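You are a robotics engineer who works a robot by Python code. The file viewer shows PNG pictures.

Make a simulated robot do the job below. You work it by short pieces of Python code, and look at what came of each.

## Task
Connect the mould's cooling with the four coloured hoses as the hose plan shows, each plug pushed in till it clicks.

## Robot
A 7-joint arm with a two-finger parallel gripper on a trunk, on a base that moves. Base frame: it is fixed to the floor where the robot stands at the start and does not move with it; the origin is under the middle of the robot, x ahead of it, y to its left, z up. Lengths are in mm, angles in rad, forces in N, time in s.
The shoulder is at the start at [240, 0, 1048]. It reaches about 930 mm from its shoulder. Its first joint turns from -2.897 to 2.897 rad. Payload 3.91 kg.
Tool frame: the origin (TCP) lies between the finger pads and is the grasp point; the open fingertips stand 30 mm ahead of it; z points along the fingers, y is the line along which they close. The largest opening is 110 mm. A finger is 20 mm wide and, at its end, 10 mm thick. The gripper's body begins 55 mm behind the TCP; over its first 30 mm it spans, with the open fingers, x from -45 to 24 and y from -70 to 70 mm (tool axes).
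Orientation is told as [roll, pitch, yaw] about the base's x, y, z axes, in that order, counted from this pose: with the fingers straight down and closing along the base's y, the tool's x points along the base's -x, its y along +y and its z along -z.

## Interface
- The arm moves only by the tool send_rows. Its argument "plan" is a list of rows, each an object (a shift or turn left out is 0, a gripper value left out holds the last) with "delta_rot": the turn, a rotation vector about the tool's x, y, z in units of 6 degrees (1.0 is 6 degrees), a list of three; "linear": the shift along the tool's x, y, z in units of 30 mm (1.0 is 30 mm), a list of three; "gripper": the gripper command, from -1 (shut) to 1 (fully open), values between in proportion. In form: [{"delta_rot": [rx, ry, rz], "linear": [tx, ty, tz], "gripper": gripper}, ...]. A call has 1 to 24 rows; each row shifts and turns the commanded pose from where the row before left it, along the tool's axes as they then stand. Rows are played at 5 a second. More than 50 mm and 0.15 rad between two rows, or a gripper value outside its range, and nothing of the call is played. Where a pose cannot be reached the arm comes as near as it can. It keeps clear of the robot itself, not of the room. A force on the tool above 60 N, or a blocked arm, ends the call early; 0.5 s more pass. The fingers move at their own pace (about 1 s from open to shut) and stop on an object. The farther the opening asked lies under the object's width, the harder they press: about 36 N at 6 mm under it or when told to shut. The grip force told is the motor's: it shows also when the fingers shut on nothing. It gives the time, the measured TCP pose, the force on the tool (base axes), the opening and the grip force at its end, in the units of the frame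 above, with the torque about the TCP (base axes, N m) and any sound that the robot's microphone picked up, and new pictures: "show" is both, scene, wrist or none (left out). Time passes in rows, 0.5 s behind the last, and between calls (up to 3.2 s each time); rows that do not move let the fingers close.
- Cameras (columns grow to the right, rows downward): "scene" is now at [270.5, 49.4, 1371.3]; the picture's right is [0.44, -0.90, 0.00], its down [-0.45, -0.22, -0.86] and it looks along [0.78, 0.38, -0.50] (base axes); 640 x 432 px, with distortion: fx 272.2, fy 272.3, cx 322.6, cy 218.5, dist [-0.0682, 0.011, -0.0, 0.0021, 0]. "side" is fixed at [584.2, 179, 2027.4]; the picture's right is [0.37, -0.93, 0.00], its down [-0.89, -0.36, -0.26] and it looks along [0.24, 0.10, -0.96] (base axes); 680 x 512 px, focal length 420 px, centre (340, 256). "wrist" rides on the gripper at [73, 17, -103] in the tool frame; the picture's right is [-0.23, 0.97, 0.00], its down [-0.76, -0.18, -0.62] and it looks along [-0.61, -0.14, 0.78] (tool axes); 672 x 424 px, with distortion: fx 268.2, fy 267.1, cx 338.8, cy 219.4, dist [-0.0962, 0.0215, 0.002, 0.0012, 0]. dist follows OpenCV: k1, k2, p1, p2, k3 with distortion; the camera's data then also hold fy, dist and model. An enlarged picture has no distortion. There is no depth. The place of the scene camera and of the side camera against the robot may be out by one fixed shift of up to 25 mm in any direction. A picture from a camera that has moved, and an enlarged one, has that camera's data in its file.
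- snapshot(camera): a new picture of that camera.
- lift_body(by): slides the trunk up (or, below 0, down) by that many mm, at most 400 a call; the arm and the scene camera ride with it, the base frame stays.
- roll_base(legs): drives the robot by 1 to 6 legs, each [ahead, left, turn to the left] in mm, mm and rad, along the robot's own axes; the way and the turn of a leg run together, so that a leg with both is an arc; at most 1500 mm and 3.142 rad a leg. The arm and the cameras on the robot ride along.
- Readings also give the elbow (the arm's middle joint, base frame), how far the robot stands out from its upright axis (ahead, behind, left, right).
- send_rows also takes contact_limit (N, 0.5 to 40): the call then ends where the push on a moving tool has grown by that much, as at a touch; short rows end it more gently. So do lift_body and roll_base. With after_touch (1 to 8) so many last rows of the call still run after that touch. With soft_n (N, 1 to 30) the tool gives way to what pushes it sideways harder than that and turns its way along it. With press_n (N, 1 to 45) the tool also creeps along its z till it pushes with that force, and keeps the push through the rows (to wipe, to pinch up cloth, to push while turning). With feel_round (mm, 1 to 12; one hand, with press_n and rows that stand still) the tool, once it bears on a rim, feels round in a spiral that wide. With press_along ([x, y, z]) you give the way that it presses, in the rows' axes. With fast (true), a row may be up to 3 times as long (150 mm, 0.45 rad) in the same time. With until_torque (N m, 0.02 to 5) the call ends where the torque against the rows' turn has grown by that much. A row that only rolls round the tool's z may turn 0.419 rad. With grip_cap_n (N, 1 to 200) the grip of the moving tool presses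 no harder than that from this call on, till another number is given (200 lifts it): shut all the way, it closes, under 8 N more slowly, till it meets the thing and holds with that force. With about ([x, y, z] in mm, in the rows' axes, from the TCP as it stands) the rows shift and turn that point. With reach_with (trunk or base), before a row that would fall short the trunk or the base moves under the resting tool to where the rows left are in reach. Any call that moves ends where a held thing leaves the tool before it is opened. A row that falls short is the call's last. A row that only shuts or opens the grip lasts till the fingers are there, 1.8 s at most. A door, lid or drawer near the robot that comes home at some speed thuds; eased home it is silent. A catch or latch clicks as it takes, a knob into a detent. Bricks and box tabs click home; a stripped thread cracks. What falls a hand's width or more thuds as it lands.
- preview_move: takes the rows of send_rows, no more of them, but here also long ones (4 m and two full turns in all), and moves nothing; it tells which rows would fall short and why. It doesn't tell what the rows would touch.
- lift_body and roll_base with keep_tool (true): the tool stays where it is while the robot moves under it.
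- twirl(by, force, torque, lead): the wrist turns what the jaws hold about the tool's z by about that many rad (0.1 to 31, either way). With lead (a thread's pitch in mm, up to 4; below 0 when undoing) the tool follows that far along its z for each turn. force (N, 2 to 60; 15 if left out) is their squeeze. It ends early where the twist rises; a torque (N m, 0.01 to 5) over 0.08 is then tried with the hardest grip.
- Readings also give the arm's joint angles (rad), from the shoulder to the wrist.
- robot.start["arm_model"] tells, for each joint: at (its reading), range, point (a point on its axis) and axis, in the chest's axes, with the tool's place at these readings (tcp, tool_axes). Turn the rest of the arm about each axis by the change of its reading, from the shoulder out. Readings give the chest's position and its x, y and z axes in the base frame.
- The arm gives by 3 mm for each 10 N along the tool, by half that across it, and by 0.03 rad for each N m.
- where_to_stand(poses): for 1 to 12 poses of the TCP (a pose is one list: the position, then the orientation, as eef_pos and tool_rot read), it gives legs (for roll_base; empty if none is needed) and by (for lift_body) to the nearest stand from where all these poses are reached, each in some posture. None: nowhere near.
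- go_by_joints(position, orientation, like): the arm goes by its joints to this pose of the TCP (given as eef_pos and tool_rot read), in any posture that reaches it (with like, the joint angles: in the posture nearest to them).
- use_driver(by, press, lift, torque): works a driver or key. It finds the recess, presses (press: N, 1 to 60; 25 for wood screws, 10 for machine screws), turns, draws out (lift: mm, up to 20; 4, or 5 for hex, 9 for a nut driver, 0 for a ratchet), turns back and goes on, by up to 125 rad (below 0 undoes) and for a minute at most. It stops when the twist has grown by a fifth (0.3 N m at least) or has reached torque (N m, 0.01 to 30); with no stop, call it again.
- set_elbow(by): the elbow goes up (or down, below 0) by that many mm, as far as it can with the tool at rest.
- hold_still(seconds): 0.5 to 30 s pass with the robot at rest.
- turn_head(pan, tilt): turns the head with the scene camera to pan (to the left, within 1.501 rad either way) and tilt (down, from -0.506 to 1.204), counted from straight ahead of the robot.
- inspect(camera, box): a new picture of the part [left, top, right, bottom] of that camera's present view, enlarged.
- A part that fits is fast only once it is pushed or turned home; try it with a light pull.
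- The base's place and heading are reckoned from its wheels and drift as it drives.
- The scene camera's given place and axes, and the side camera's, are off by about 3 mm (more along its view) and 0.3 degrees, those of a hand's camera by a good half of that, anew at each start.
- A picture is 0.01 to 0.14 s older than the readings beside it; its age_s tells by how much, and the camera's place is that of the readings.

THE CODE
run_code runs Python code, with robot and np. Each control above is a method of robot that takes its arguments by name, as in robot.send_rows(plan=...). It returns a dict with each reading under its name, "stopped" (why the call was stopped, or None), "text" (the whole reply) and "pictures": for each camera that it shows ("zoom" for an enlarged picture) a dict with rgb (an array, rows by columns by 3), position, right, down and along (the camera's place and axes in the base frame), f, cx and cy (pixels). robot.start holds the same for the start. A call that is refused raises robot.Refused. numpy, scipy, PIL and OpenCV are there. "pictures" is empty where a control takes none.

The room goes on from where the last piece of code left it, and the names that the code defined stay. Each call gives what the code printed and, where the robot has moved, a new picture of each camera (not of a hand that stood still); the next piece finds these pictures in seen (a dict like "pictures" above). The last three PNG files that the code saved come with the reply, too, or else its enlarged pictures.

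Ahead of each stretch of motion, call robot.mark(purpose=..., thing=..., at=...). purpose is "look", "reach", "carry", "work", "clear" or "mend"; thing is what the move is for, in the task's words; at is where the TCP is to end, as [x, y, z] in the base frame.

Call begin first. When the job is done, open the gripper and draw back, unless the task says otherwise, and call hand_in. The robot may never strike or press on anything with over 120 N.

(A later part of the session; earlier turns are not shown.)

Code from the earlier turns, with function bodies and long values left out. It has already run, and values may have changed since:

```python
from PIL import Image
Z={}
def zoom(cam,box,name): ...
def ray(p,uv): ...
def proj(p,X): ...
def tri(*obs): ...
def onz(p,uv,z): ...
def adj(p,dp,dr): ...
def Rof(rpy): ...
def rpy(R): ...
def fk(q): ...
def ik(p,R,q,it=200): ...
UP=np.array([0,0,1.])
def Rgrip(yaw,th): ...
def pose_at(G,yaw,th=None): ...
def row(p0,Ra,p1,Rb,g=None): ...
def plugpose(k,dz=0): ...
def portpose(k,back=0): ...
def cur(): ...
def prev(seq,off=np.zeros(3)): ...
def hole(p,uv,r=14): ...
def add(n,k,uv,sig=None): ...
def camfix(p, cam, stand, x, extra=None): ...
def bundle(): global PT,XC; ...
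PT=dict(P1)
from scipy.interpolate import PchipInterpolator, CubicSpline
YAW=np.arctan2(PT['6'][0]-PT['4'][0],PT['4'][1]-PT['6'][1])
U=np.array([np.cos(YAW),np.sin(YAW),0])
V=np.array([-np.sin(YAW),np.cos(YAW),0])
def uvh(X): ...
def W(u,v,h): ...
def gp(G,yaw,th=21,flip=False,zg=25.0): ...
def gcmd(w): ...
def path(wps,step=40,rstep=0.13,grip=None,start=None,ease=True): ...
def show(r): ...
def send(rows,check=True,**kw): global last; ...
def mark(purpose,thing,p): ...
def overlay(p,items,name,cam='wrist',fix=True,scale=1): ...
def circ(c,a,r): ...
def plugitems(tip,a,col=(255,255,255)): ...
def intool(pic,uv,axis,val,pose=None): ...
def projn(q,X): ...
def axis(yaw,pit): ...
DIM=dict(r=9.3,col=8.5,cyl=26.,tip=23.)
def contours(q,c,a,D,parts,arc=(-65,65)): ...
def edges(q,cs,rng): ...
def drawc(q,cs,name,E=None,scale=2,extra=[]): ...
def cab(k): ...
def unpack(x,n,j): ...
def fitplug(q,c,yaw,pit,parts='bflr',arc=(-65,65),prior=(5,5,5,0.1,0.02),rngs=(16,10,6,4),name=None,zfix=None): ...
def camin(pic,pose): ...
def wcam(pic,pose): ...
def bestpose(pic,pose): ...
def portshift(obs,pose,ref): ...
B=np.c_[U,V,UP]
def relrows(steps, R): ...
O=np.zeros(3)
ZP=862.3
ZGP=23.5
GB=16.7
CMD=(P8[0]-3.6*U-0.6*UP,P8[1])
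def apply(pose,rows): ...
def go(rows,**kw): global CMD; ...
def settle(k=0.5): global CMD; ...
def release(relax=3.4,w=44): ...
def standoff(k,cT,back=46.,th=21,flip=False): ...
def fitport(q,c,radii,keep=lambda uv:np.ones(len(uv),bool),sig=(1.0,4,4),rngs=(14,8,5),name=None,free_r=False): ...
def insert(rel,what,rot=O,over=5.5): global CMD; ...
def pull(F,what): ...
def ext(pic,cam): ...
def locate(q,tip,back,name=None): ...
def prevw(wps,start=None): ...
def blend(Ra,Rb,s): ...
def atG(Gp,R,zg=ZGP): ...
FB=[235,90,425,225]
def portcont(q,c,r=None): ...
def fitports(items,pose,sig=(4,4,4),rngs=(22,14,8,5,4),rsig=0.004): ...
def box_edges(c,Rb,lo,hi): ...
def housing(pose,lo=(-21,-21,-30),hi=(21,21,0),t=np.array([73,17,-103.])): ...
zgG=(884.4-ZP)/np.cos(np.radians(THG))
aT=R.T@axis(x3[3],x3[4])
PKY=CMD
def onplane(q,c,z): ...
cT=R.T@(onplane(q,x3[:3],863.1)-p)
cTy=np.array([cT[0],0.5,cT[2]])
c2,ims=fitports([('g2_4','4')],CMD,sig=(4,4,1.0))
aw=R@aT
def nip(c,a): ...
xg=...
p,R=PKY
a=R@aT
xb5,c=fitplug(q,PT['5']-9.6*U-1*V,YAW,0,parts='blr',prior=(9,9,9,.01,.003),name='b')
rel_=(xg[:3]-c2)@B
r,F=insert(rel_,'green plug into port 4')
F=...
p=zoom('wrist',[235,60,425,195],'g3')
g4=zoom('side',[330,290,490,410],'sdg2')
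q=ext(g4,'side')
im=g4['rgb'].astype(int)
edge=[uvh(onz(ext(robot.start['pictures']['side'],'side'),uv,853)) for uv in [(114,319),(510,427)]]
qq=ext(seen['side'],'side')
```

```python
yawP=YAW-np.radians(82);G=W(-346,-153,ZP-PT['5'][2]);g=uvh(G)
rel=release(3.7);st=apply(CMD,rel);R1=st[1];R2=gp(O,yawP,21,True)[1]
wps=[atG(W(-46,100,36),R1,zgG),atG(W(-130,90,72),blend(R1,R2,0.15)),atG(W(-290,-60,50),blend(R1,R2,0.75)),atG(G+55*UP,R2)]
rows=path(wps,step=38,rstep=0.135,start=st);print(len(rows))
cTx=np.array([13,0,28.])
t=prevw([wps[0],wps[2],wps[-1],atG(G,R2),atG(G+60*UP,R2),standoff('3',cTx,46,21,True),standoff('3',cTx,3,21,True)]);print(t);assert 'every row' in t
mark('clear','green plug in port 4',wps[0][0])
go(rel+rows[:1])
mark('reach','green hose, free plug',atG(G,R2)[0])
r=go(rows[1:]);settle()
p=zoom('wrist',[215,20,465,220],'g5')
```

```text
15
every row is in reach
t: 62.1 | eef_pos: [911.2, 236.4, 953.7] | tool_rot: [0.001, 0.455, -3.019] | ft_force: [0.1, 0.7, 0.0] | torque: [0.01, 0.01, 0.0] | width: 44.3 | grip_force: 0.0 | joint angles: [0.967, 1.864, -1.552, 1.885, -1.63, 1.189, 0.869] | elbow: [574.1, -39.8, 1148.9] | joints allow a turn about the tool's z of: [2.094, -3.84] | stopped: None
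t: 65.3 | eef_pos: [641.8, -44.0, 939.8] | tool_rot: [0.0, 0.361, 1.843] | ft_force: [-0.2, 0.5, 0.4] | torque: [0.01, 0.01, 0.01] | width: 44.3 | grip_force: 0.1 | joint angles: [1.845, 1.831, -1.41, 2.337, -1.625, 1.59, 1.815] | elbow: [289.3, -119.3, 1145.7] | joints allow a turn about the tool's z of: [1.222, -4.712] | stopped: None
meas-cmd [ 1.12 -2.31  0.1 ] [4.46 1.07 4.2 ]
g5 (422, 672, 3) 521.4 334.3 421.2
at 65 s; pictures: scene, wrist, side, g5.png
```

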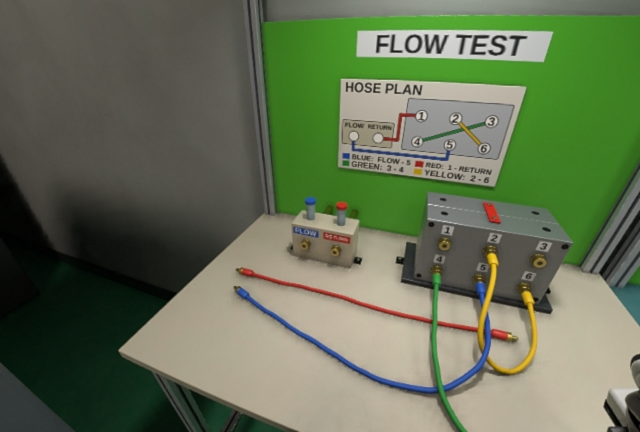

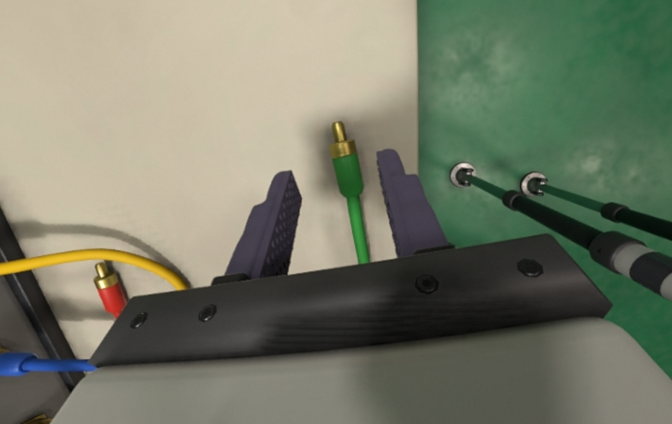

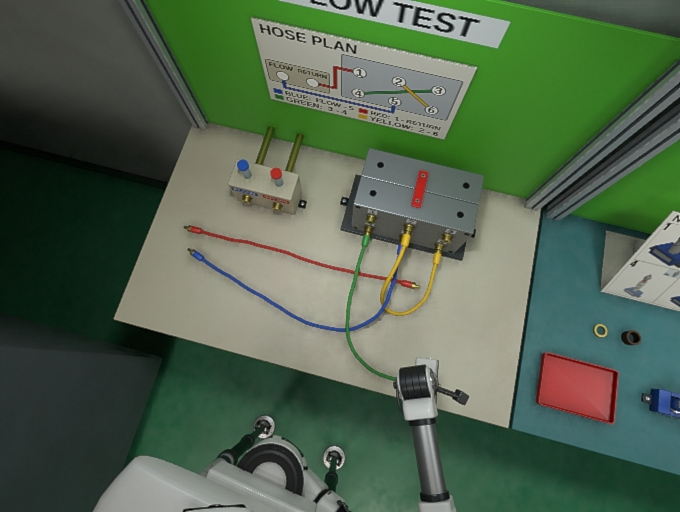

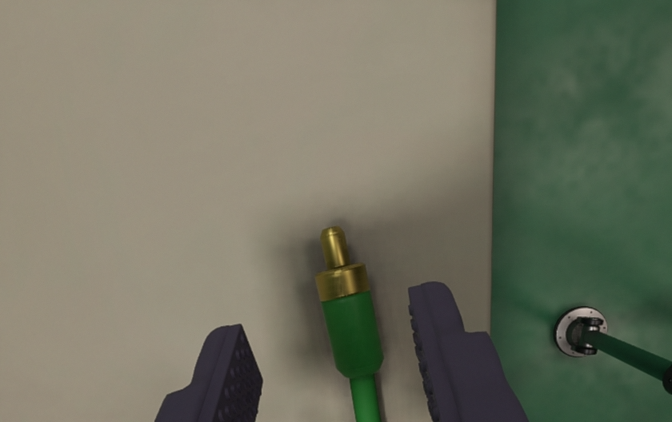

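```python
p=zoom('wrist',[270,112,420,212],'g6');q=wcam(Z['g6'],CMD);q5=wcam(Z['g5'],CMD)
T=onz(q5,(332,227),863);K=onz(q5,(361,377),863);a=T-K;print(np.linalg.norm(a));a/=np.linalg.norm(a)
xp,c=fitplug(q,(T+K)/2+4*a,np.arctan2(a[1],a[0]),0,parts='blr',prior=(5,5,0.01,.1,.001),rngs=(12,8,5,4),name='a');print(xp,c,uvh(xp[:3]))
yawP=xp[3];G=np.r_[xp[:2],ZP]-(GB-2.6)*axis(yawP,0)
tgt=gp(G-0.4*UP,yawP,21,True,ZGP);print(tgt[0],CMD[0])
r=go(path([(tgt[0]+22*UP,tgt[1]),tgt],step=20,start=CMD));settle()
p=zoom('wrist',FB,'g7')
q=wcam(Z['g7'],CMD);x3,c=fitplug(q,xp[:3],yawP,0,parts='blr',prior=(9,9,9,.1,.003),rngs=(22,16,10,6,4),name='a');print(x3,c)
p,R=CMD;cT=R.T@(onplane(q,x3[:3],863.1)-p);aT=R.T@axis(x3[3],x3[4]);print('in tool',cT,aT*1000);PKY=CMD
```

```text
g6 (422, 672, 3) 1096.1 310.1 452.5
55.70991343406175
[642.6  -59.17 863.    -1.29   0.  ] 9.316437028141761 [-347.16 -161.76  -51.39]
[636.27 -37.56 883.84] [641.12 -43.29 939.29]
t: 66.8 | eef_pos: [635.8, -37.1, 882.7] | tool_rot: [-0.001, 0.364, 1.851] | ft_force: [0.0, 0.6, -0.2] | torque: [-0.01, 0.0, 0.0] | width: 44.3 | grip_force: 0.0 | joint angles: [1.831, 1.777, -1.56, 2.395, -1.772, 1.534, 1.88] | elbow: [293.1, -125.7, 1119.3] | joints allow a turn about the tool's z of: [1.222, -2.618] | stopped: None
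meas-cmd [-0.11  0.15 -0.52] [ 2.88  0.3  -5.31]
g7 (422, 672, 3) 802.7 364.6 405.6
[642.45 -60.1  863.67  -1.28  -0.  ] 3.7955969482091154
in tool [14.58  0.23 27.5 ] [933.87  -9.76 357.48]
at 67 s; pictures: scene, wrist, side, g6.png, g7.png, a.png
```

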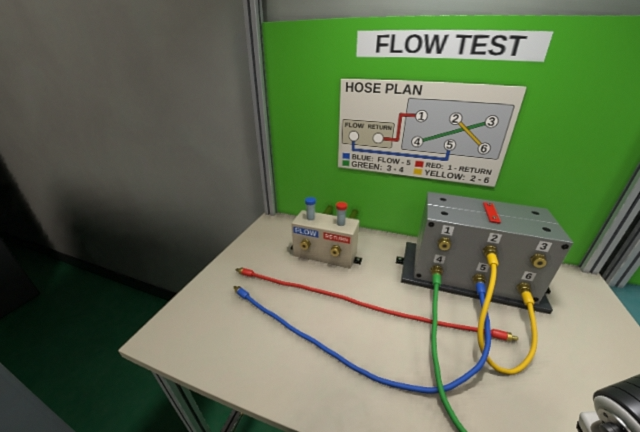

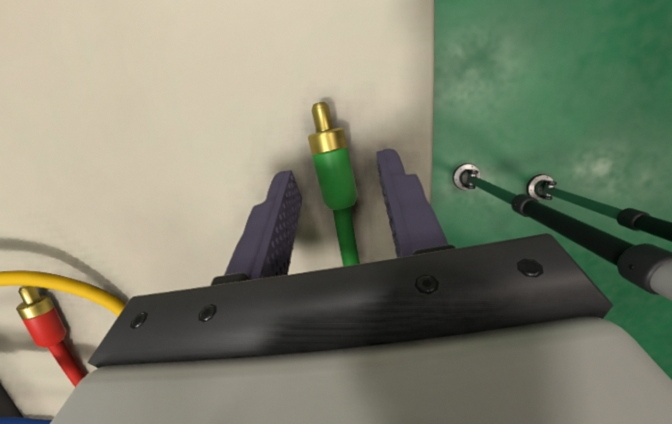

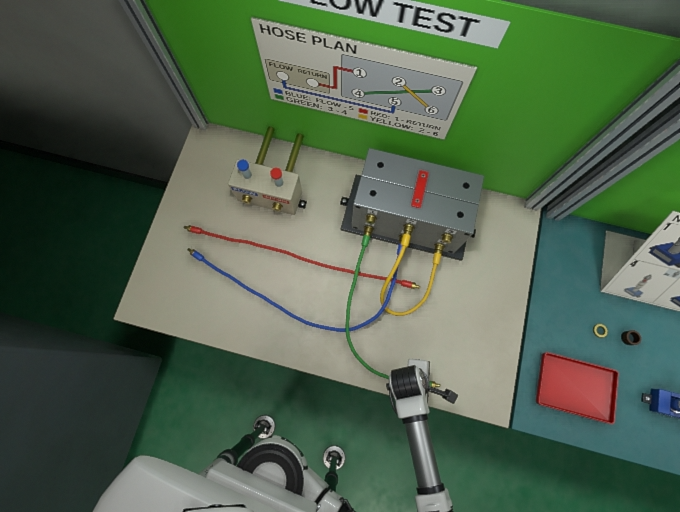

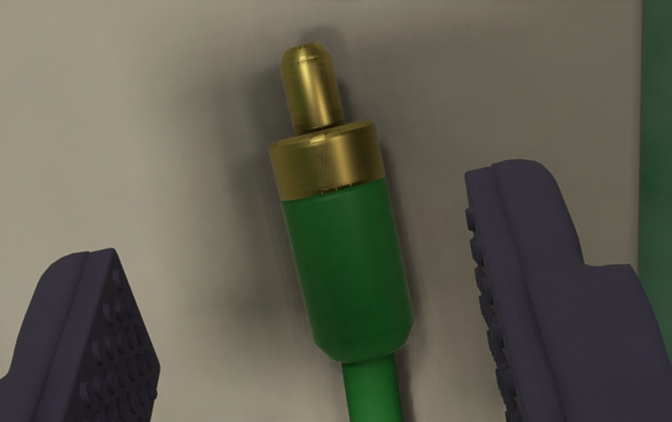

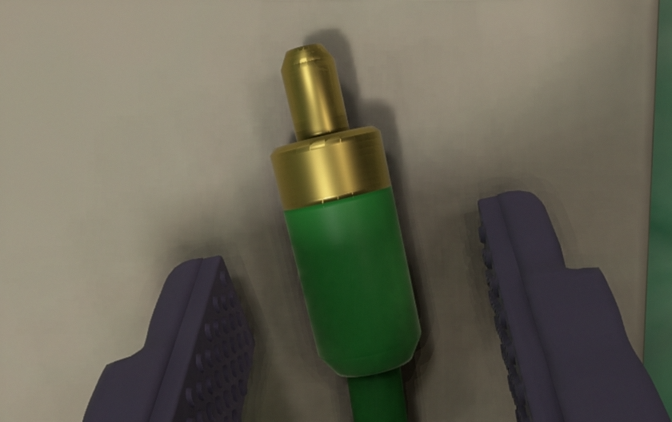

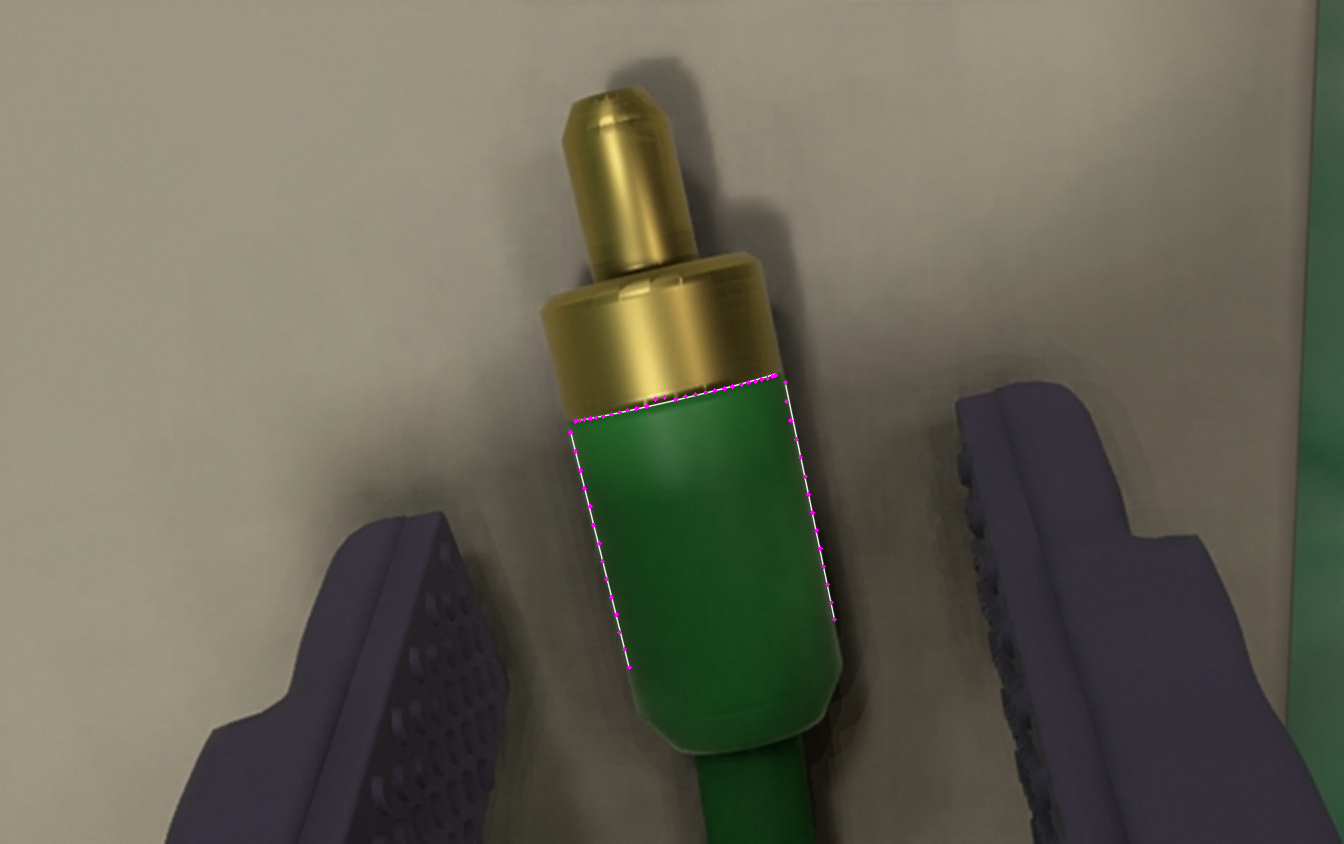

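```python
r=go([{'gripper':-1}],check=False);assert 15<r['width']<20
cTy=np.array([cT[0],0.55,cT[2]]);g=uvh(CMD[0]+ZGP*CMD[1][:,2])
end=standoff('3',cTy,41,21,True);end=(end[0]-1.0*V,end[1]);R1,R2=CMD[1],end[1]
wps=[atG(W(g[0]+3,g[1],-22),blend(R1,R2,0.04)),atG(W(-285,-150,65),blend(R1,R2,0.4)),atG(W(-170,-128,100),blend(R1,R2,0.8)),atG(W(-90,-105,89),blend(R1,R2,0.97)),end]
rows=path(wps,step=30,rstep=0.12,start=CMD);print(len(rows))
mark('carry','green hose plug to port 3',end[0]+31*U)
go(rows);settle()
aT=np.array([aT[0],0,aT[2]])
def measure(k,tag,others=[],sig=(4,4,1.0)):
    for n,bx in [(tag+'_k',[255,12,385,94]),(tag+'_p',[265,95,395,177]),(tag+'_f',FB)]+[(tag+'_o',b) for _,b in others]: Z[n]=robot.inspect(camera='wrist',box=bx)['pictures']['zoom']
    c2,ims=fitports([(tag+'_k',k)]+[(tag+'_o',kk) for kk,_ in others],CMD,sig=sig);ims=ims[:1]
    p,R=CMD;aw=R@aT;q=wcam(Z[tag+'_p'],CMD)
    xg,c=fitplug(q,p+R@cTy,np.arctan2(aw[1],aw[0]),np.arcsin(aw[2]),parts='b',arc=(-65,65),prior=(0.7,0.7,0.3,.01,.005),rngs=(14,10,6,4));print('in tool',R.T@(xg[:3]-p),'was',cTy,c)
    a=axis(*xg[3:]);ims.append(drawc(q,contours(q,xg[:3],a,DIM,'blr'),None,scale=1,extra=nip(xg[:3],a)))
    Image.fromarray(np.hstack(ims)).save('a.png');rel=(xg[:3]-c2)@B
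    print('plug rel port',rel,axis(*xg[3:])@B*1000);return rel
rel_=measure('3','g8')
```

```text
t: 67.5 | eef_pos: [635.7, -37.1, 882.7] | tool_rot: [-0.001, 0.364, 1.851] | ft_force: [-0.5, 0.4, -0.7] | mean force: [-0.42, -0.15, 0.28] | torque: [0.0, -0.02, -0.01] | width: 17.6 | grip_force: 36.6 | joint angles: [1.831, 1.777, -1.56, 2.395, -1.772, 1.534, 1.88] | elbow: [293.1, -125.7, 1119.3] | joints allow a turn about the tool's z of: [1.222, -2.618] | stopped: None
16
t: 71.1 | eef_pos: [913.7, 39.0, 1018.3] | tool_rot: [-0.002, 0.365, -3.012] | ft_force: [1.4, 0.1, -0.2] | torque: [0.01, -0.02, -0.02] | width: 17.6 | grip_force: 35.6 | joint angles: [1.196, 1.766, -1.342, 1.593, -1.478, 1.442, 0.311] | elbow: [508.3, -91.2, 1124.0] | joints allow a turn about the tool's z of: [2.618, -3.316] | stopped: None
meas-cmd [-0.81  2.12 -1.  ] [0.85 1.53 1.42]
port shift [ 1.17 -1.53  0.85] [0. 0. 0.] sd [0.12 0.06 0.43]
in tool [14.98  0.68 27.65] was [14.58  0.55 27.5 ] 0.8626814138900283
plug rel port [-42.16   1.48  -1.37] [999.99  -3.31  -1.6 ]
at 71 s; pictures: scene, wrist, side, a.png
```

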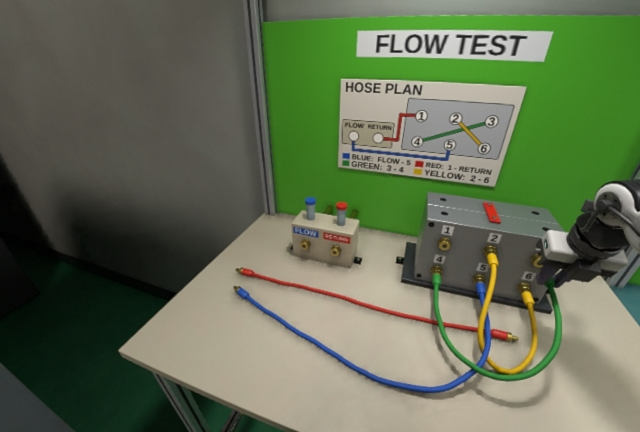

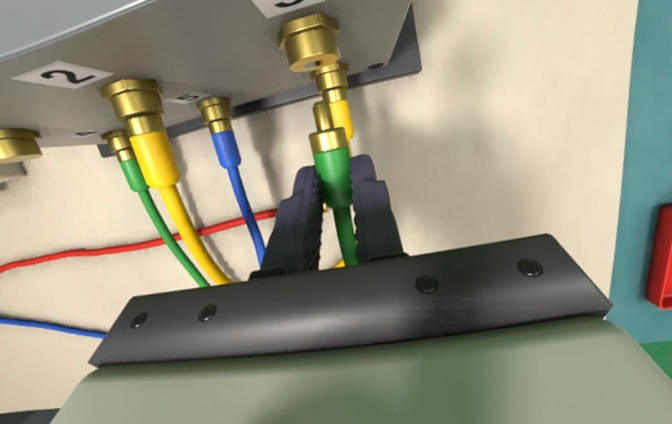

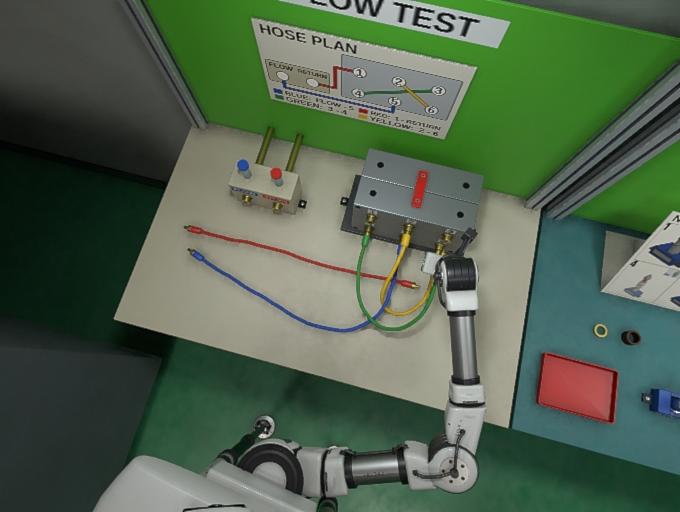

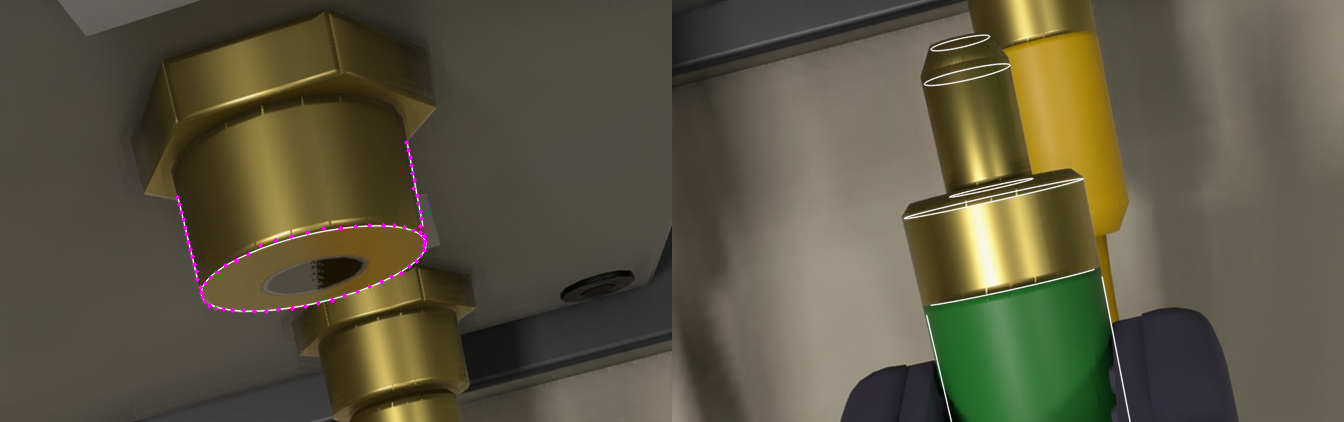

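```python
rel_[2]=-1.0
r,F=insert(rel_,'green plug into port 3')
if 'snap' in r['text'] and not r['stopped']: F=pull(F,'green plug in port 3')
p=zoom('wrist',[235,60,425,195],'g9')
r1=zoom('side',[160,200,260,275],'sdr');r2=zoom('scene',[210,245,310,313],'scr')
```

```text
t: 74.0 | eef_pos: [946.6, 41.0, 1020.2] | tool_rot: [-0.004, 0.345, -3.012] | ft_force: [-20.4, 1.3, -4.5] | torque: [0.07, 0.49, 0.12] | width: 17.6 | grip_force: 36.1 | joint angles: [1.093, 1.773, -1.37, 1.442, -1.475, 1.461, 0.257] | elbow: [542.4, -73.8, 1125.9] | joints allow a turn about the tool's z of: [2.793, -3.142] | heard: snap | stopped: None
moved [32.06 -1.48  0.99] wanted [32.56 -1.48  1.  ] F [-20.07   3.88  -4.5 ]
t: 74.8 | eef_pos: [945.9, 41.7, 1019.2] | tool_rot: [0.001, 0.369, -3.011] | ft_force: [10.6, 0.4, -3.9] | torque: [-0.02, -0.1, -0.01] | width: 17.6 | grip_force: 35.2 | joint angles: [1.115, 1.77, -1.363, 1.478, -1.487, 1.436, 0.274] | elbow: [534.2, -75.8, 1124.7] | joints allow a turn about the tool's z of: [2.793, -3.142] | stopped: None
pull moved [-0.61  0.78 -1.  ] F [10.56 -0.95 -3.9 ]
g9 (422, 672, 3) 784.8 364.4 494.2
sdr (512, 680, 3) 2857.6 1224.0 381.8
scr (435, 640, 3) 1691.4 717.1 -165.0
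at 75 s; pictures: scene, wrist, side, g9.png, sdr.png, scr.png
```

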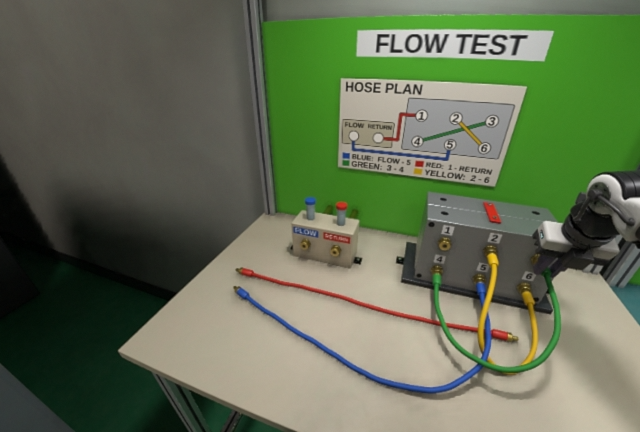

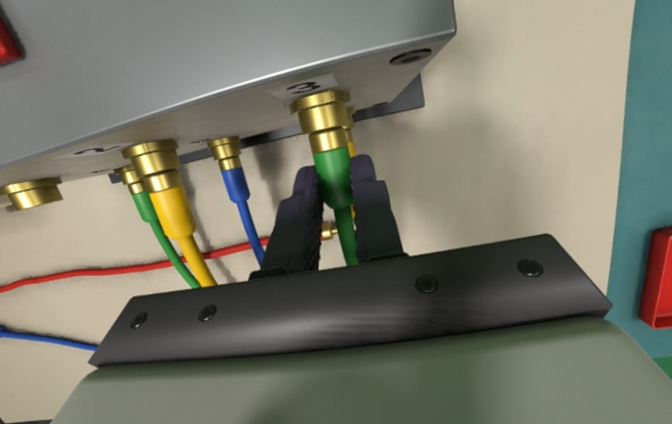

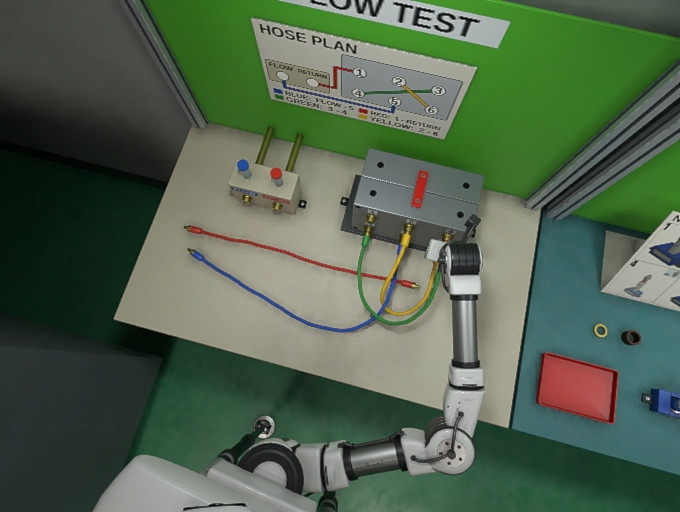

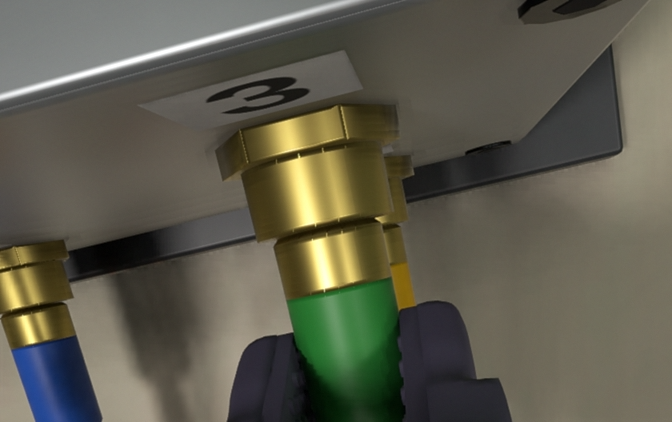

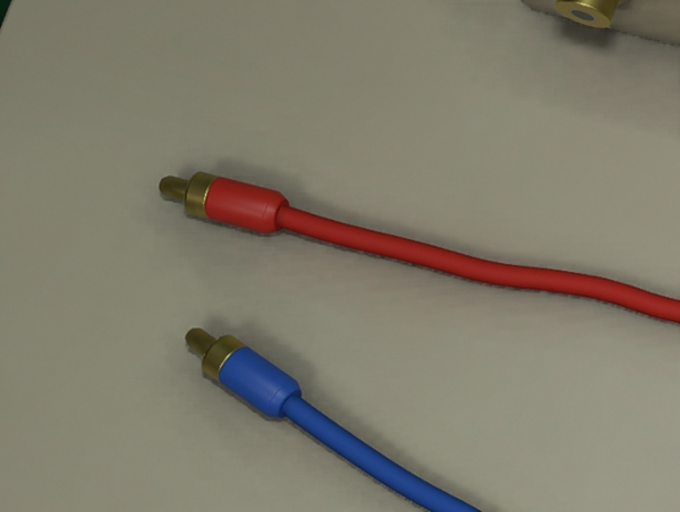

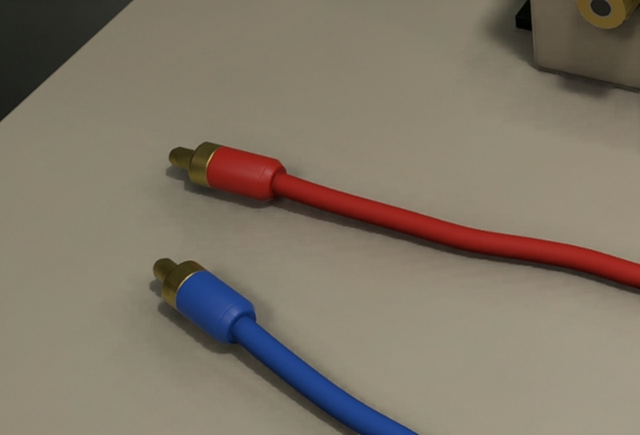

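```python
import time
HT=-61.4
def simrod(tipH,tipF,wps,Lg=84.,mu=0.7,pw=1.6,T=None,speed=150.,n=None,dt=8e-4,hold=0.6,trace=False,obst=None):
    # tipH/tipF: (u,v) tips of held and free end. wps: list of (u,v,h,yaw) of the grasp point, 40 mm behind the tip
    tipH=np.array(tipH,float);tipF=np.array(tipF,float);L=np.linalg.norm(tipF-tipH);d=(tipF-tipH)/L
    Lr=L-35;n=int(round(Lr/20));l=Lr/n
    X=np.c_[tipH+d*35+np.outer(np.arange(n+1)*l,d),np.full(n+1,HT+5.3)];X[:,0]+=np.random.RandomState(0).randn(n+1)*0.3;Vv=np.zeros_like(X)
    m=np.ones(n+1);m[-3:]=pw;g=9810.;kb=np.full(n-1,Lg**3*g/l**4);kb[-2:]*=1.6;ks=3.0e5;rad=np.full(n+1,5.3);rad[-3:]=9.4
    w=np.array([[*(tipH+d*40),HT+9.4,np.arctan2(-d[1],-d[0])]]+list(wps),float);w[:,3]=np.unwrap(w[:,3])
    s=np.r_[0,np.cumsum(np.maximum(np.linalg.norm(np.diff(w[:,:3],axis=0),axis=1),abs(np.diff(w[:,3]))*250))]/speed
    N=int((s[-1]+hold)/dt);Wp=PchipInterpolator(s,w)(np.minimum(np.arange(N)*dt,s[-1]));tr=[]
    for i in range(N):
        a=np.array([np.cos(Wp[i,3]),np.sin(Wp[i,3]),0]);X[0]=Wp[i,:3]+5*a;X[1]=X[0]-l*a
        e=np.diff(X,axis=0);ln=np.sqrt((e*e).sum(1))[:,None];t=e/ln
        F=np.zeros_like(X);f=ks*(ln-l)*t;dv=np.diff(Vv,axis=0);f+=60*(dv*t).sum(1)[:,None]*t
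        c=kb[:,None]*l*np.diff(t,axis=0)+0.004*kb[:,None]*np.diff(dv,axis=0);gq=np.zeros_like(t);gq[1:]+=c;gq[:-1]-=c;gq-=(gq*t).sum(1)[:,None]*t;f+=gq
        F[:-1]+=f;F[1:]-=f;A=F/m[:,None];A[:,2]-=g;Vv+=dt*(A-4*Vv)
        pen=HT+rad-(X[:,2]+dt*Vv[:,2]);on=(pen>0)&(X[:,0]>-400)&(X[:,1]<720);jn=np.where(on,np.minimum(pen/dt,np.maximum(0,-Vv[:,2])+30),0);Vv[:,2]+=jn
        vt=np.sqrt(Vv[:,0]**2+Vv[:,1]**2)+1e-9;Vv[:,:2]*=np.maximum(0,1-mu*jn/vt)[:,None]
        Vv[:2]=0;X+=dt*Vv
        if trace and i%500==0:tr.append(X.copy())
    return (X,tr) if trace else X
hp=np.pi/2
def free(X): a=X[-1]-X[-3];a/=np.linalg.norm(a);return (X[-1]-24*a)[:2],np.arctan2(a[1],a[0])
tipuv=lambda k:uvh(PT[k])[:2]
cases={'g':(tipuv('gL'),tipuv('gR'),[(-286,475,-24,hp*0.95),(-195,400,12,hp*.55),(-115,235,12,hp*.18),(-78,130,3,hp*.03),(-56,100,0,0),(-25,100,0,0)],(-347,-162),-1.42),
'y':(tipuv('yR'),tipuv('yL'),[(-131,-247,-25,-hp+.11),(-118,-200,2,-.85),(-88,-130,4,-.25),(-62,-100,0,0),(-25,-100,0,0)],(-140,246.5),1.05),
'b':(tipuv('bR'),tipuv('bL'),[(-204,-229,-22,-hp+.03),(-150,-150,4,-.85),(-95,-45,6,-.22),(-62,0,0,0),(-25,0,0,0)],uvh(onz(ext(robot.start['pictures']['side'],'side'),(187,248),ZP))[:2],1.25)}
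t0=time.time()
for Lg,mu,pw in [(84,0.7,1.6),(100,0.7,1.6),(100,0.4,1.6),(120,0.7,1.6),(120,1.0,3)]:
    print(Lg,mu,pw,end=': ')
    for k,(h_,f_,w_,ob,oy) in cases.items():
        c,y=free(simrod(h_,f_,w_,Lg,mu,pw,dt=5e-4));print(k,c-ob,round(y-oy,2),end=' ; ')
    print(round(time.time()-t0))
```

```text
84 0.7 1.6: g [ 59.99 104.58] 0.3 ; y [ -5.86 -14.47] 0.6 ; b [ -9.53 -45.14] 0.27 ; 6
100 0.7 1.6: g [62.31 94.58] 0.48 ; y [-3.12  1.56] 0.6 ; b [ -9.11 -43.71] 0.26 ; 10
100 0.4 1.6: g [41.49 47.54] 0.27 ; y [13.55 22.94] 0.1 ; b [-11.15 -19.8 ] 0.4 ; 14
120 0.7 1.6: code51:20: RuntimeWarning: overflow encountered in square
  vt=np.sqrt(Vv[:,0]**2+Vv[:,1]**2)+1e-9;Vv[:,:2]*=np.maximum(0,1-mu*jn/vt)[:,None]
code51:20: RuntimeWarning: overflow encountered in add
  vt=np.sqrt(Vv[:,0]**2+Vv[:,1]**2)+1e-9;Vv[:,:2]*=np.maximum(0,1-mu*jn/vt)[:,None]
code51:15: RuntimeWarning: overflow encountered in multiply
  e=np.diff(X,axis=0);ln=np.sqrt((e*e).sum(1))[:,None];t=e/ln
code51:16: RuntimeWarning: invalid value encountered in multiply
  F=np.zeros_like(X);f=ks*(ln-l)*t;dv=np.diff(Vv,axis=0);f+=60*(dv*t).sum(1)[:,None]*t
numpy/_core/_methods.py:51: RuntimeWarning: overflow encountered in reduce
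  return umr_sum(a, axis, dtype, out, keepdims, initial, where)
g [nan nan] nan ; y [nan nan] nan ; b [nan nan] nan ; 18
120 1.0 3: g [nan nan] nan ; y [nan nan] nan ; b [nan nan] nan ; 22
at 75 s; pictures: none, as the robot has not moved
```

```python
t0=time.time()
for Lg,mu,pw in [(100,0.3,1.2),(100,0.2,1.6),(115,0.4,1.2),(115,0.3,1.6),(130,0.5,1.2),(130,0.35,2)]:
    print(Lg,mu,pw,end=': ')
    for k,(h_,f_,w_,ob,oy) in cases.items():
        X=simrod(h_,f_,w_,Lg,mu,pw,dt=2.5e-4 if Lg>105 else 5e-4);c,y=free(X);print(k,c-ob,round(y-oy,2),end=' ; ')
        if k=='g':print('droop',[round(float(np.interp(-u,-X[:14,0],X[:14,2]))) for u in(-165,-230,-280)],end=' ')
    print(round(time.time()-t0))
```

```text
100 0.3 1.2: g [  39.95 -185.68] -0.18 ; droop [-48, -55, -55] y [-169.86 -691.52] -3.09 ; b [-141.68 -546.11] -1.83 ; 5
100 0.2 1.6: g [-48.92   7.32] -0.38 ; droop [-43, -55, -56] y [ 5.6  20.56] 0.14 ; b [-4.16 11.67] 0.3 ; 10
115 0.4 1.2: g [-48.95  19.52] -0.37 ; droop [-39, -53, -56] y [13.99 20.44] 0.06 ; b [-12.73  -2.45] 0.46 ; 19
115 0.3 1.6: g [-61.89   3.99] -0.48 ; droop [-39, -53, -56] y [ 6.23 17.5 ] 0.11 ; b [-3.49 10.01] 0.29 ; 26
130 0.5 1.2: g [1.98e+30 1.18e+30] 2.08 ; droop [-21986343716537279850498490368, -21986343716537279850498490368, -21986343716537279850498490368] y [-4.58e+20 -4.11e+20] -0.24 ; b [-2.85e+50  3.39e+50] 0.94 ; 34
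130 0.35 2: g [438.77  61.51] 0.48 ; droop [243, 295, 295] y [-397.65 -559.  ] 1.94 ; b [ -964.26 -1400.1 ] -0.17 ; 42
at 75 s; pictures: none, as the robot has not moved
```

```python
from PIL import ImageDraw
print(uvh(PT['R']),uvh(PT['F']))
vr=uvh(PT['R'])[1]
opts={'direct':[(-100,586,-20,hp),(-100,480,10,0.7),(-56,vr,0,0),(-25,vr,0,0)],
'flat':[(-100,600,-25,hp),(-110,850,10,hp),(-110,700,30,0.8),(-90,480,15,0.1),(-56,vr,0,0),(-25,vr,0,0)],
'lift':[(-100,596,-20,hp),(-110,690,150,hp),(-120,690,280,1.3),(-120,540,220,0.5),(-90,410,60,0.05),(-56,vr,0,0),(-25,vr,0,0)],
'lift2':[(-100,596,-20,hp),(-120,720,120,hp),(-150,760,270,1.3),(-170,600,220,0.4),(-140,430,70,0.0),(-56,vr,0,0),(-25,vr,0,0)],
'front':[(-100,596,-20,hp),(-160,740,40,1.8),(-260,850,90,1.6),(-260,700,90,0.5),(-170,450,40,-0.1),(-56,vr,0,0),(-25,vr,0,0)],
'front2':[(-100,596,-20,hp),(-140,760,60,1.6),(-170,860,160,1.2),(-170,700,150,0.1),(-120,470,50,-0.3),(-56,vr,0,0),(-25,vr,0,0)]}
def plot(opts,**kw):
    ims=[]
    for k,w in opts.items():
        X,tr=simrod(tipuv('rL'),tipuv('rR'),w,dt=2.5e-4,trace=True,speed=180,**kw)
        im=Image.new('RGB',(560,260),'white');d=ImageDraw.Draw(im);xy=lambda u,v:(470-v*0.5,30-u*0.5)
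        d.rectangle([xy(40,720),xy(-400,-180)],outline='gray');d.line([xy(0,100),xy(-150,115),xy(-260,60)],fill='green',width=3);d.line([xy(-165,560),xy(-290,200),xy(-280,80),xy(-150,0)],fill='blue',width=3)
        for Y in tr[::4]:d.line([xy(*p[:2]) for p in Y],fill=(255,190,190))
        d.line([xy(*p[:2]) for p in X],fill='red',width=3);d.text((5,5),k,fill='black');ims.append(np.array(im))
        print(k,free(X),'max v of free tip',round(max(Y[-1,1] for Y in tr)),'min u',round(X[:,0].min()))
    while len(ims)%2:ims.append(ims[-1]*0)
    Image.fromarray(np.vstack([np.hstack(ims[i:i+2]) for i in range(0,len(ims),2)])).save('a.png')
plot(opts,Lg=115,mu=0.38,pw=1.6)
```

```text
[ -0.23 365.14  -0.02] [ -0.47 455.16   0.2 ]
direct (array([ -67.78, -137.69]), np.float64(-1.2584802131987614)) max v of free tip -78 min u -186
flat (array([-8.21, 67.46]), np.float64(-0.24894613546098035)) max v of free tip 191 min u -258
lift (array([-50.35, 273.3 ]), np.float64(-1.5007428214452514)) max v of free tip 249 min u -235
lift2 (array([-21.33, 346.04]), np.float64(-1.2523349712994594)) max v of free tip 319 min u -242
front (array([-32.54, 325.75]), np.float64(-1.4429805844386143)) max v of free tip 300 min u -227
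front2 (array([  0.36, 373.96]), np.float64(-1.2388588430370553)) max v of free tip 348 min u -225
at 75 s; pictures: a.png
```

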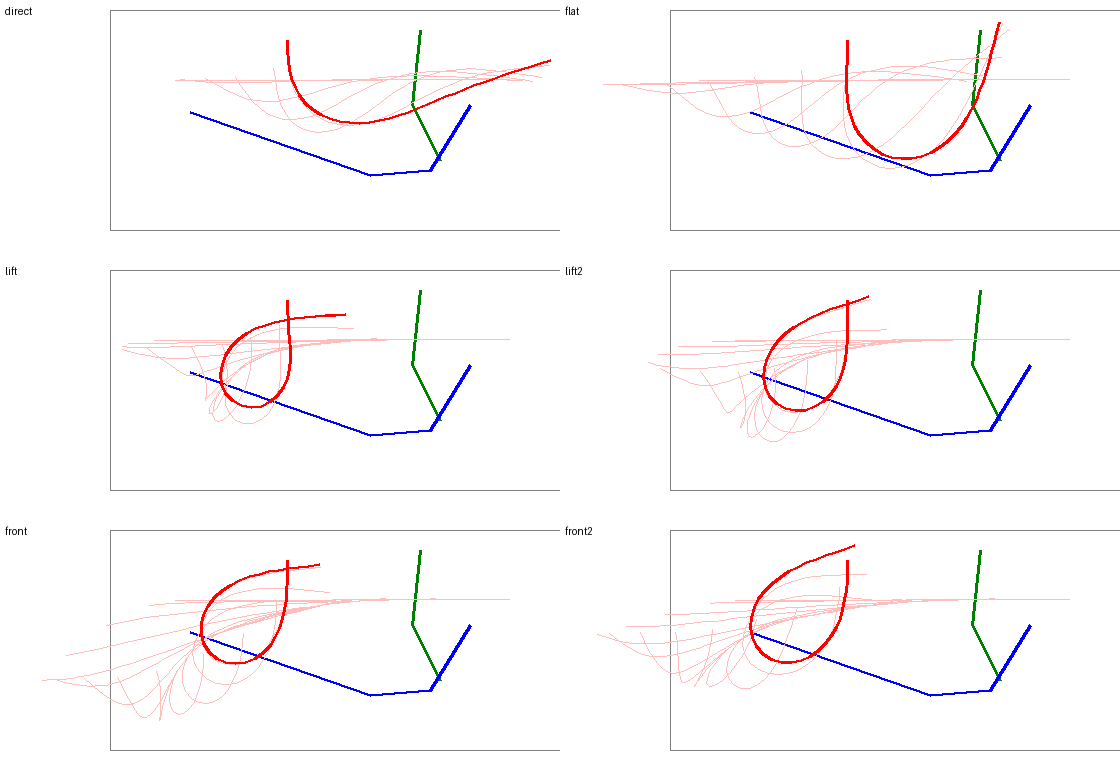

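```python
z1=zoom('side',[300,232,430,330],'sdr2');q=ext(z1,'side')
im=z1['rgb'].astype(float);m=(im[...,0]>1.8*im[...,1])&(im[...,0]>70)
ZH=ZP-4.1;cl=[]
for x in range(5,680,12):
    ys=np.where(m[:,x])[0]
    if 14<len(ys)<34 and np.ptp(ys)<36: cl.append(uvh(onz(q,(x,ys.mean()),ZH)))
cl=np.array(cl);sel=cl[(cl[:,1]>145)&(cl[:,1]<195)];k=np.polyfit(sel[:,1],sel[:,0],1);print(k,np.polyval(k,168));print(cl[::3,:2].T)
gm=(im[...,1]>1.5*im[...,0])&(im[...,1]>60)
for y in (60,140,220,300):
    xs_=np.where(gm[y,:450])[0];print('green',uvh(onz(q,(xs_.mean(),y),910)))
```

```text
sdr2 (512, 680, 3) 2195.5 209.4 125.4
[  -0.02 -103.19] -107.21939722156392
[[-104.13 -105.3  -106.19 -107.35 -107.42 -107.23 -106.22 -105.22 -105.3  -104.17 -102.37 -100.83  -98.52  -98.15]
 [ 267.32  246.47  225.76  205.02  184.64  164.38  144.38  124.41  104.2    70.92   51.29   31.61  -14.47  -54.17]]
green [-30.22 100.16  -4.39]
green [-75.68 100.67  -4.39]
green [-118.42   94.42   -4.39]
green [-158.27   80.61   -4.39]
at 75 s; pictures: sdr2.png
```

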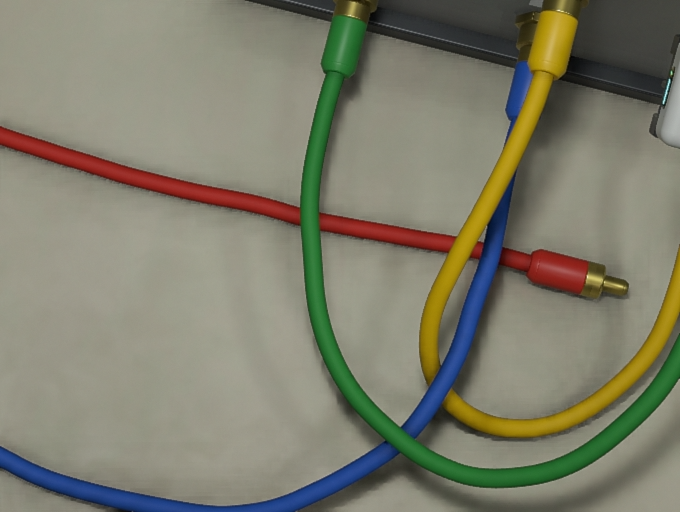

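```python
yawH=YAW-hp+0.025;R2=gp(O,yawH,6)[1];Hp=W(-107.2,166,0);Hp[2]=ZH
zgH=(882.0-ZH)/np.cos(np.radians(6))
rel=release(4.2);st=apply(CMD,rel);R1=st[1];rel+= []
wps=[atG(W(-44,-100,85+36),R1),atG(W(-80,-20,132),blend(R1,R2,0.25)),atG(W(-105,120,105),blend(R1,R2,0.85)),atG(W(-107.2,166,20),R2,zgH),atG(Hp+6*UP,R2,zgH)]
rows=path(wps,step=36,rstep=0.135,start=st,grip=34);rows[0]['gripper']=rows[1]['gripper']=gcmd(44);print(len(rows))
Rr=gp(O,YAW-hp,21)[1]
t=prevw([wps[0],wps[2],wps[-1],atG(Hp+200*V,R2,zgH),atG(W(-105,160,-52),Rr),standoff('1',np.array([-15.3,0,29.3])),standoff('1',np.array([-15.3,0,29.3]),3)]);print(t);assert 'every row' in t
mark('clear','green plug in port 3',wps[0][0])
go(rel+rows[:1])
mark('reach','red hose, to slide it out from under the other hoses',atG(Hp,R2,zgH)[0])
r=go(rows[1:])
r=go(relrows([(-2*UP,O)]*3,CMD[1]),contact_limit=4);settle()
p=zoom('wrist',[245,115,435,250],'r1')
```

```text
18
every row is in reach
t: 76.0 | eef_pos: [939.6, 38.4, 1037.5] | tool_rot: [0.001, 0.371, -3.011] | ft_force: [0.3, 0.7, -0.9] | torque: [-0.02, 0.0, 0.0] | width: 44.5 | grip_force: 0.1 | joint angles: [1.126, 1.792, -1.34, 1.477, -1.464, 1.459, 0.271] | elbow: [533.8, -79.2, 1132.6] | joints allow a turn about the tool's z of: [2.793, -3.142] | stopped: None
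t: 79.8 | eef_pos: [839.5, 299.9, 885.8] | tool_rot: [0.001, -0.104, -1.419] | ft_force: [-0.2, -0.4, -0.2] | torque: [0.0, -0.02, 0.0] | width: 34.5 | grip_force: 0.0 | joint angles: [0.719, 1.7, -1.564, 1.817, -1.506, 1.63, -0.623] | elbow: [640.7, 16.5, 1096.0] | joints allow a turn about the tool's z of: [3.665, -2.269] | stopped: None
t: 80.8 | eef_pos: [839.7, 299.7, 881.7] | tool_rot: [0.001, -0.104, -1.421] | ft_force: [0.6, 0.5, 0.1] | torque: [0.0, -0.02, 0.01] | width: 34.5 | grip_force: 0.1 | joint angles: [0.724, 1.695, -1.571, 1.822, -1.513, 1.623, -0.623] | elbow: [644.0, 17.6, 1092.8] | joints allow a turn about the tool's z of: [3.665, -2.269] | stopped: None
meas-cmd [ 1.    0.07 -0.06] [ 0.58 -2.08 -2.47]
r1 (422, 672, 3) 814.2 332.7 328.1
at 81 s; pictures: scene, wrist, side, r1.png
```

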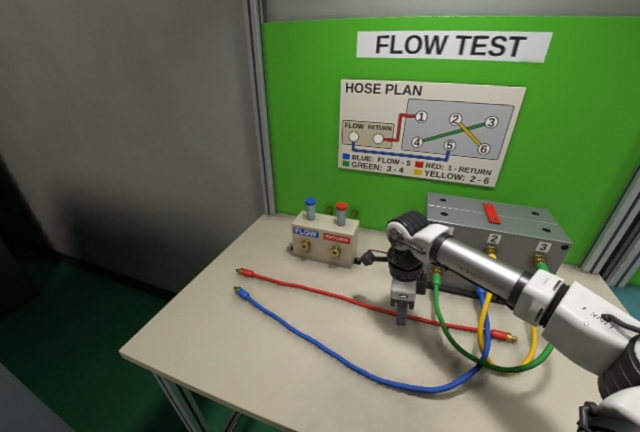

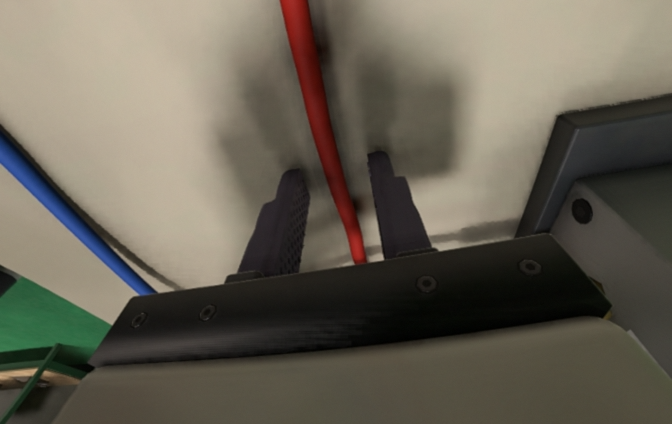

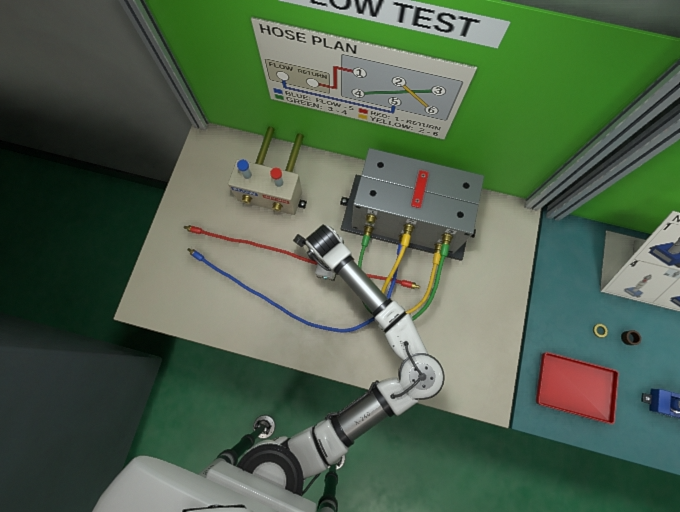

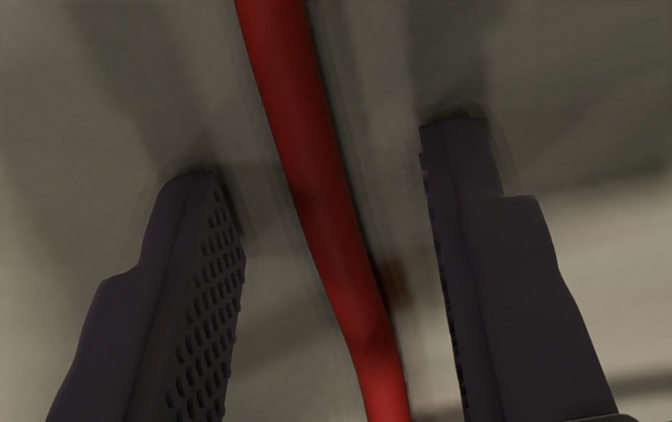

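```python
r=go([{'gripper':-1}],check=False,grip_cap_n=16)
assert 6<r['width']<13
p,R=CMD;end=(p+200*V+3*UP-2*U,R)
mark('work','slide the red hose out from under the other hoses',end[0])
r=go(path([(p+30*V+3*UP,R),end],step=24,start=CMD))
z1=zoom('side',[290,222,400,305],'sdr3');z2=zoom('scene',[340,265,470,353],'scr3');z3=zoom('side',[85,170,265,305],'sdr4')
```

```text
t: 83.3 | eef_pos: [839.6, 299.9, 881.7] | tool_rot: [0.001, -0.104, -1.421] | ft_force: [0.1, 0.1, -0.7] | mean force: [-0.08, 0.04, 0.02] | torque: [0.02, 0.02, -0.02] | width: 8.4 | grip_force: 15.8 | joint angles: [0.724, 1.695, -1.571, 1.824, -1.513, 1.623, -0.621] | elbow: [644.0, 17.6, 1092.8] | joints allow a turn about the tool's z of: [3.665, -2.269] | stopped: None
t: 85.8 | eef_pos: [812.5, 496.3, 884.0] | tool_rot: [0.001, -0.104, -1.421] | ft_force: [-1.1, 1.1, 0.1] | torque: [-0.01, 0.01, 0.01] | width: 8.4 | grip_force: 15.4 | joint angles: [0.25, 1.703, -1.587, 1.625, -1.477, 1.644, -0.347] | elbow: [704.8, 171.3, 1094.3] | joints allow a turn about the tool's z of: [3.491, -2.618] | stopped: None
sdr3 (512, 680, 3) 2592.3 309.2 209.7
scr3 (435, 640, 3) 1281.0 -79.1 -219.4
sdr4 (512, 680, 3) 1587.5 963.3 325.9
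at 86 s; pictures: scene, wrist, side, sdr3.png, scr3.png, sdr4.png
```

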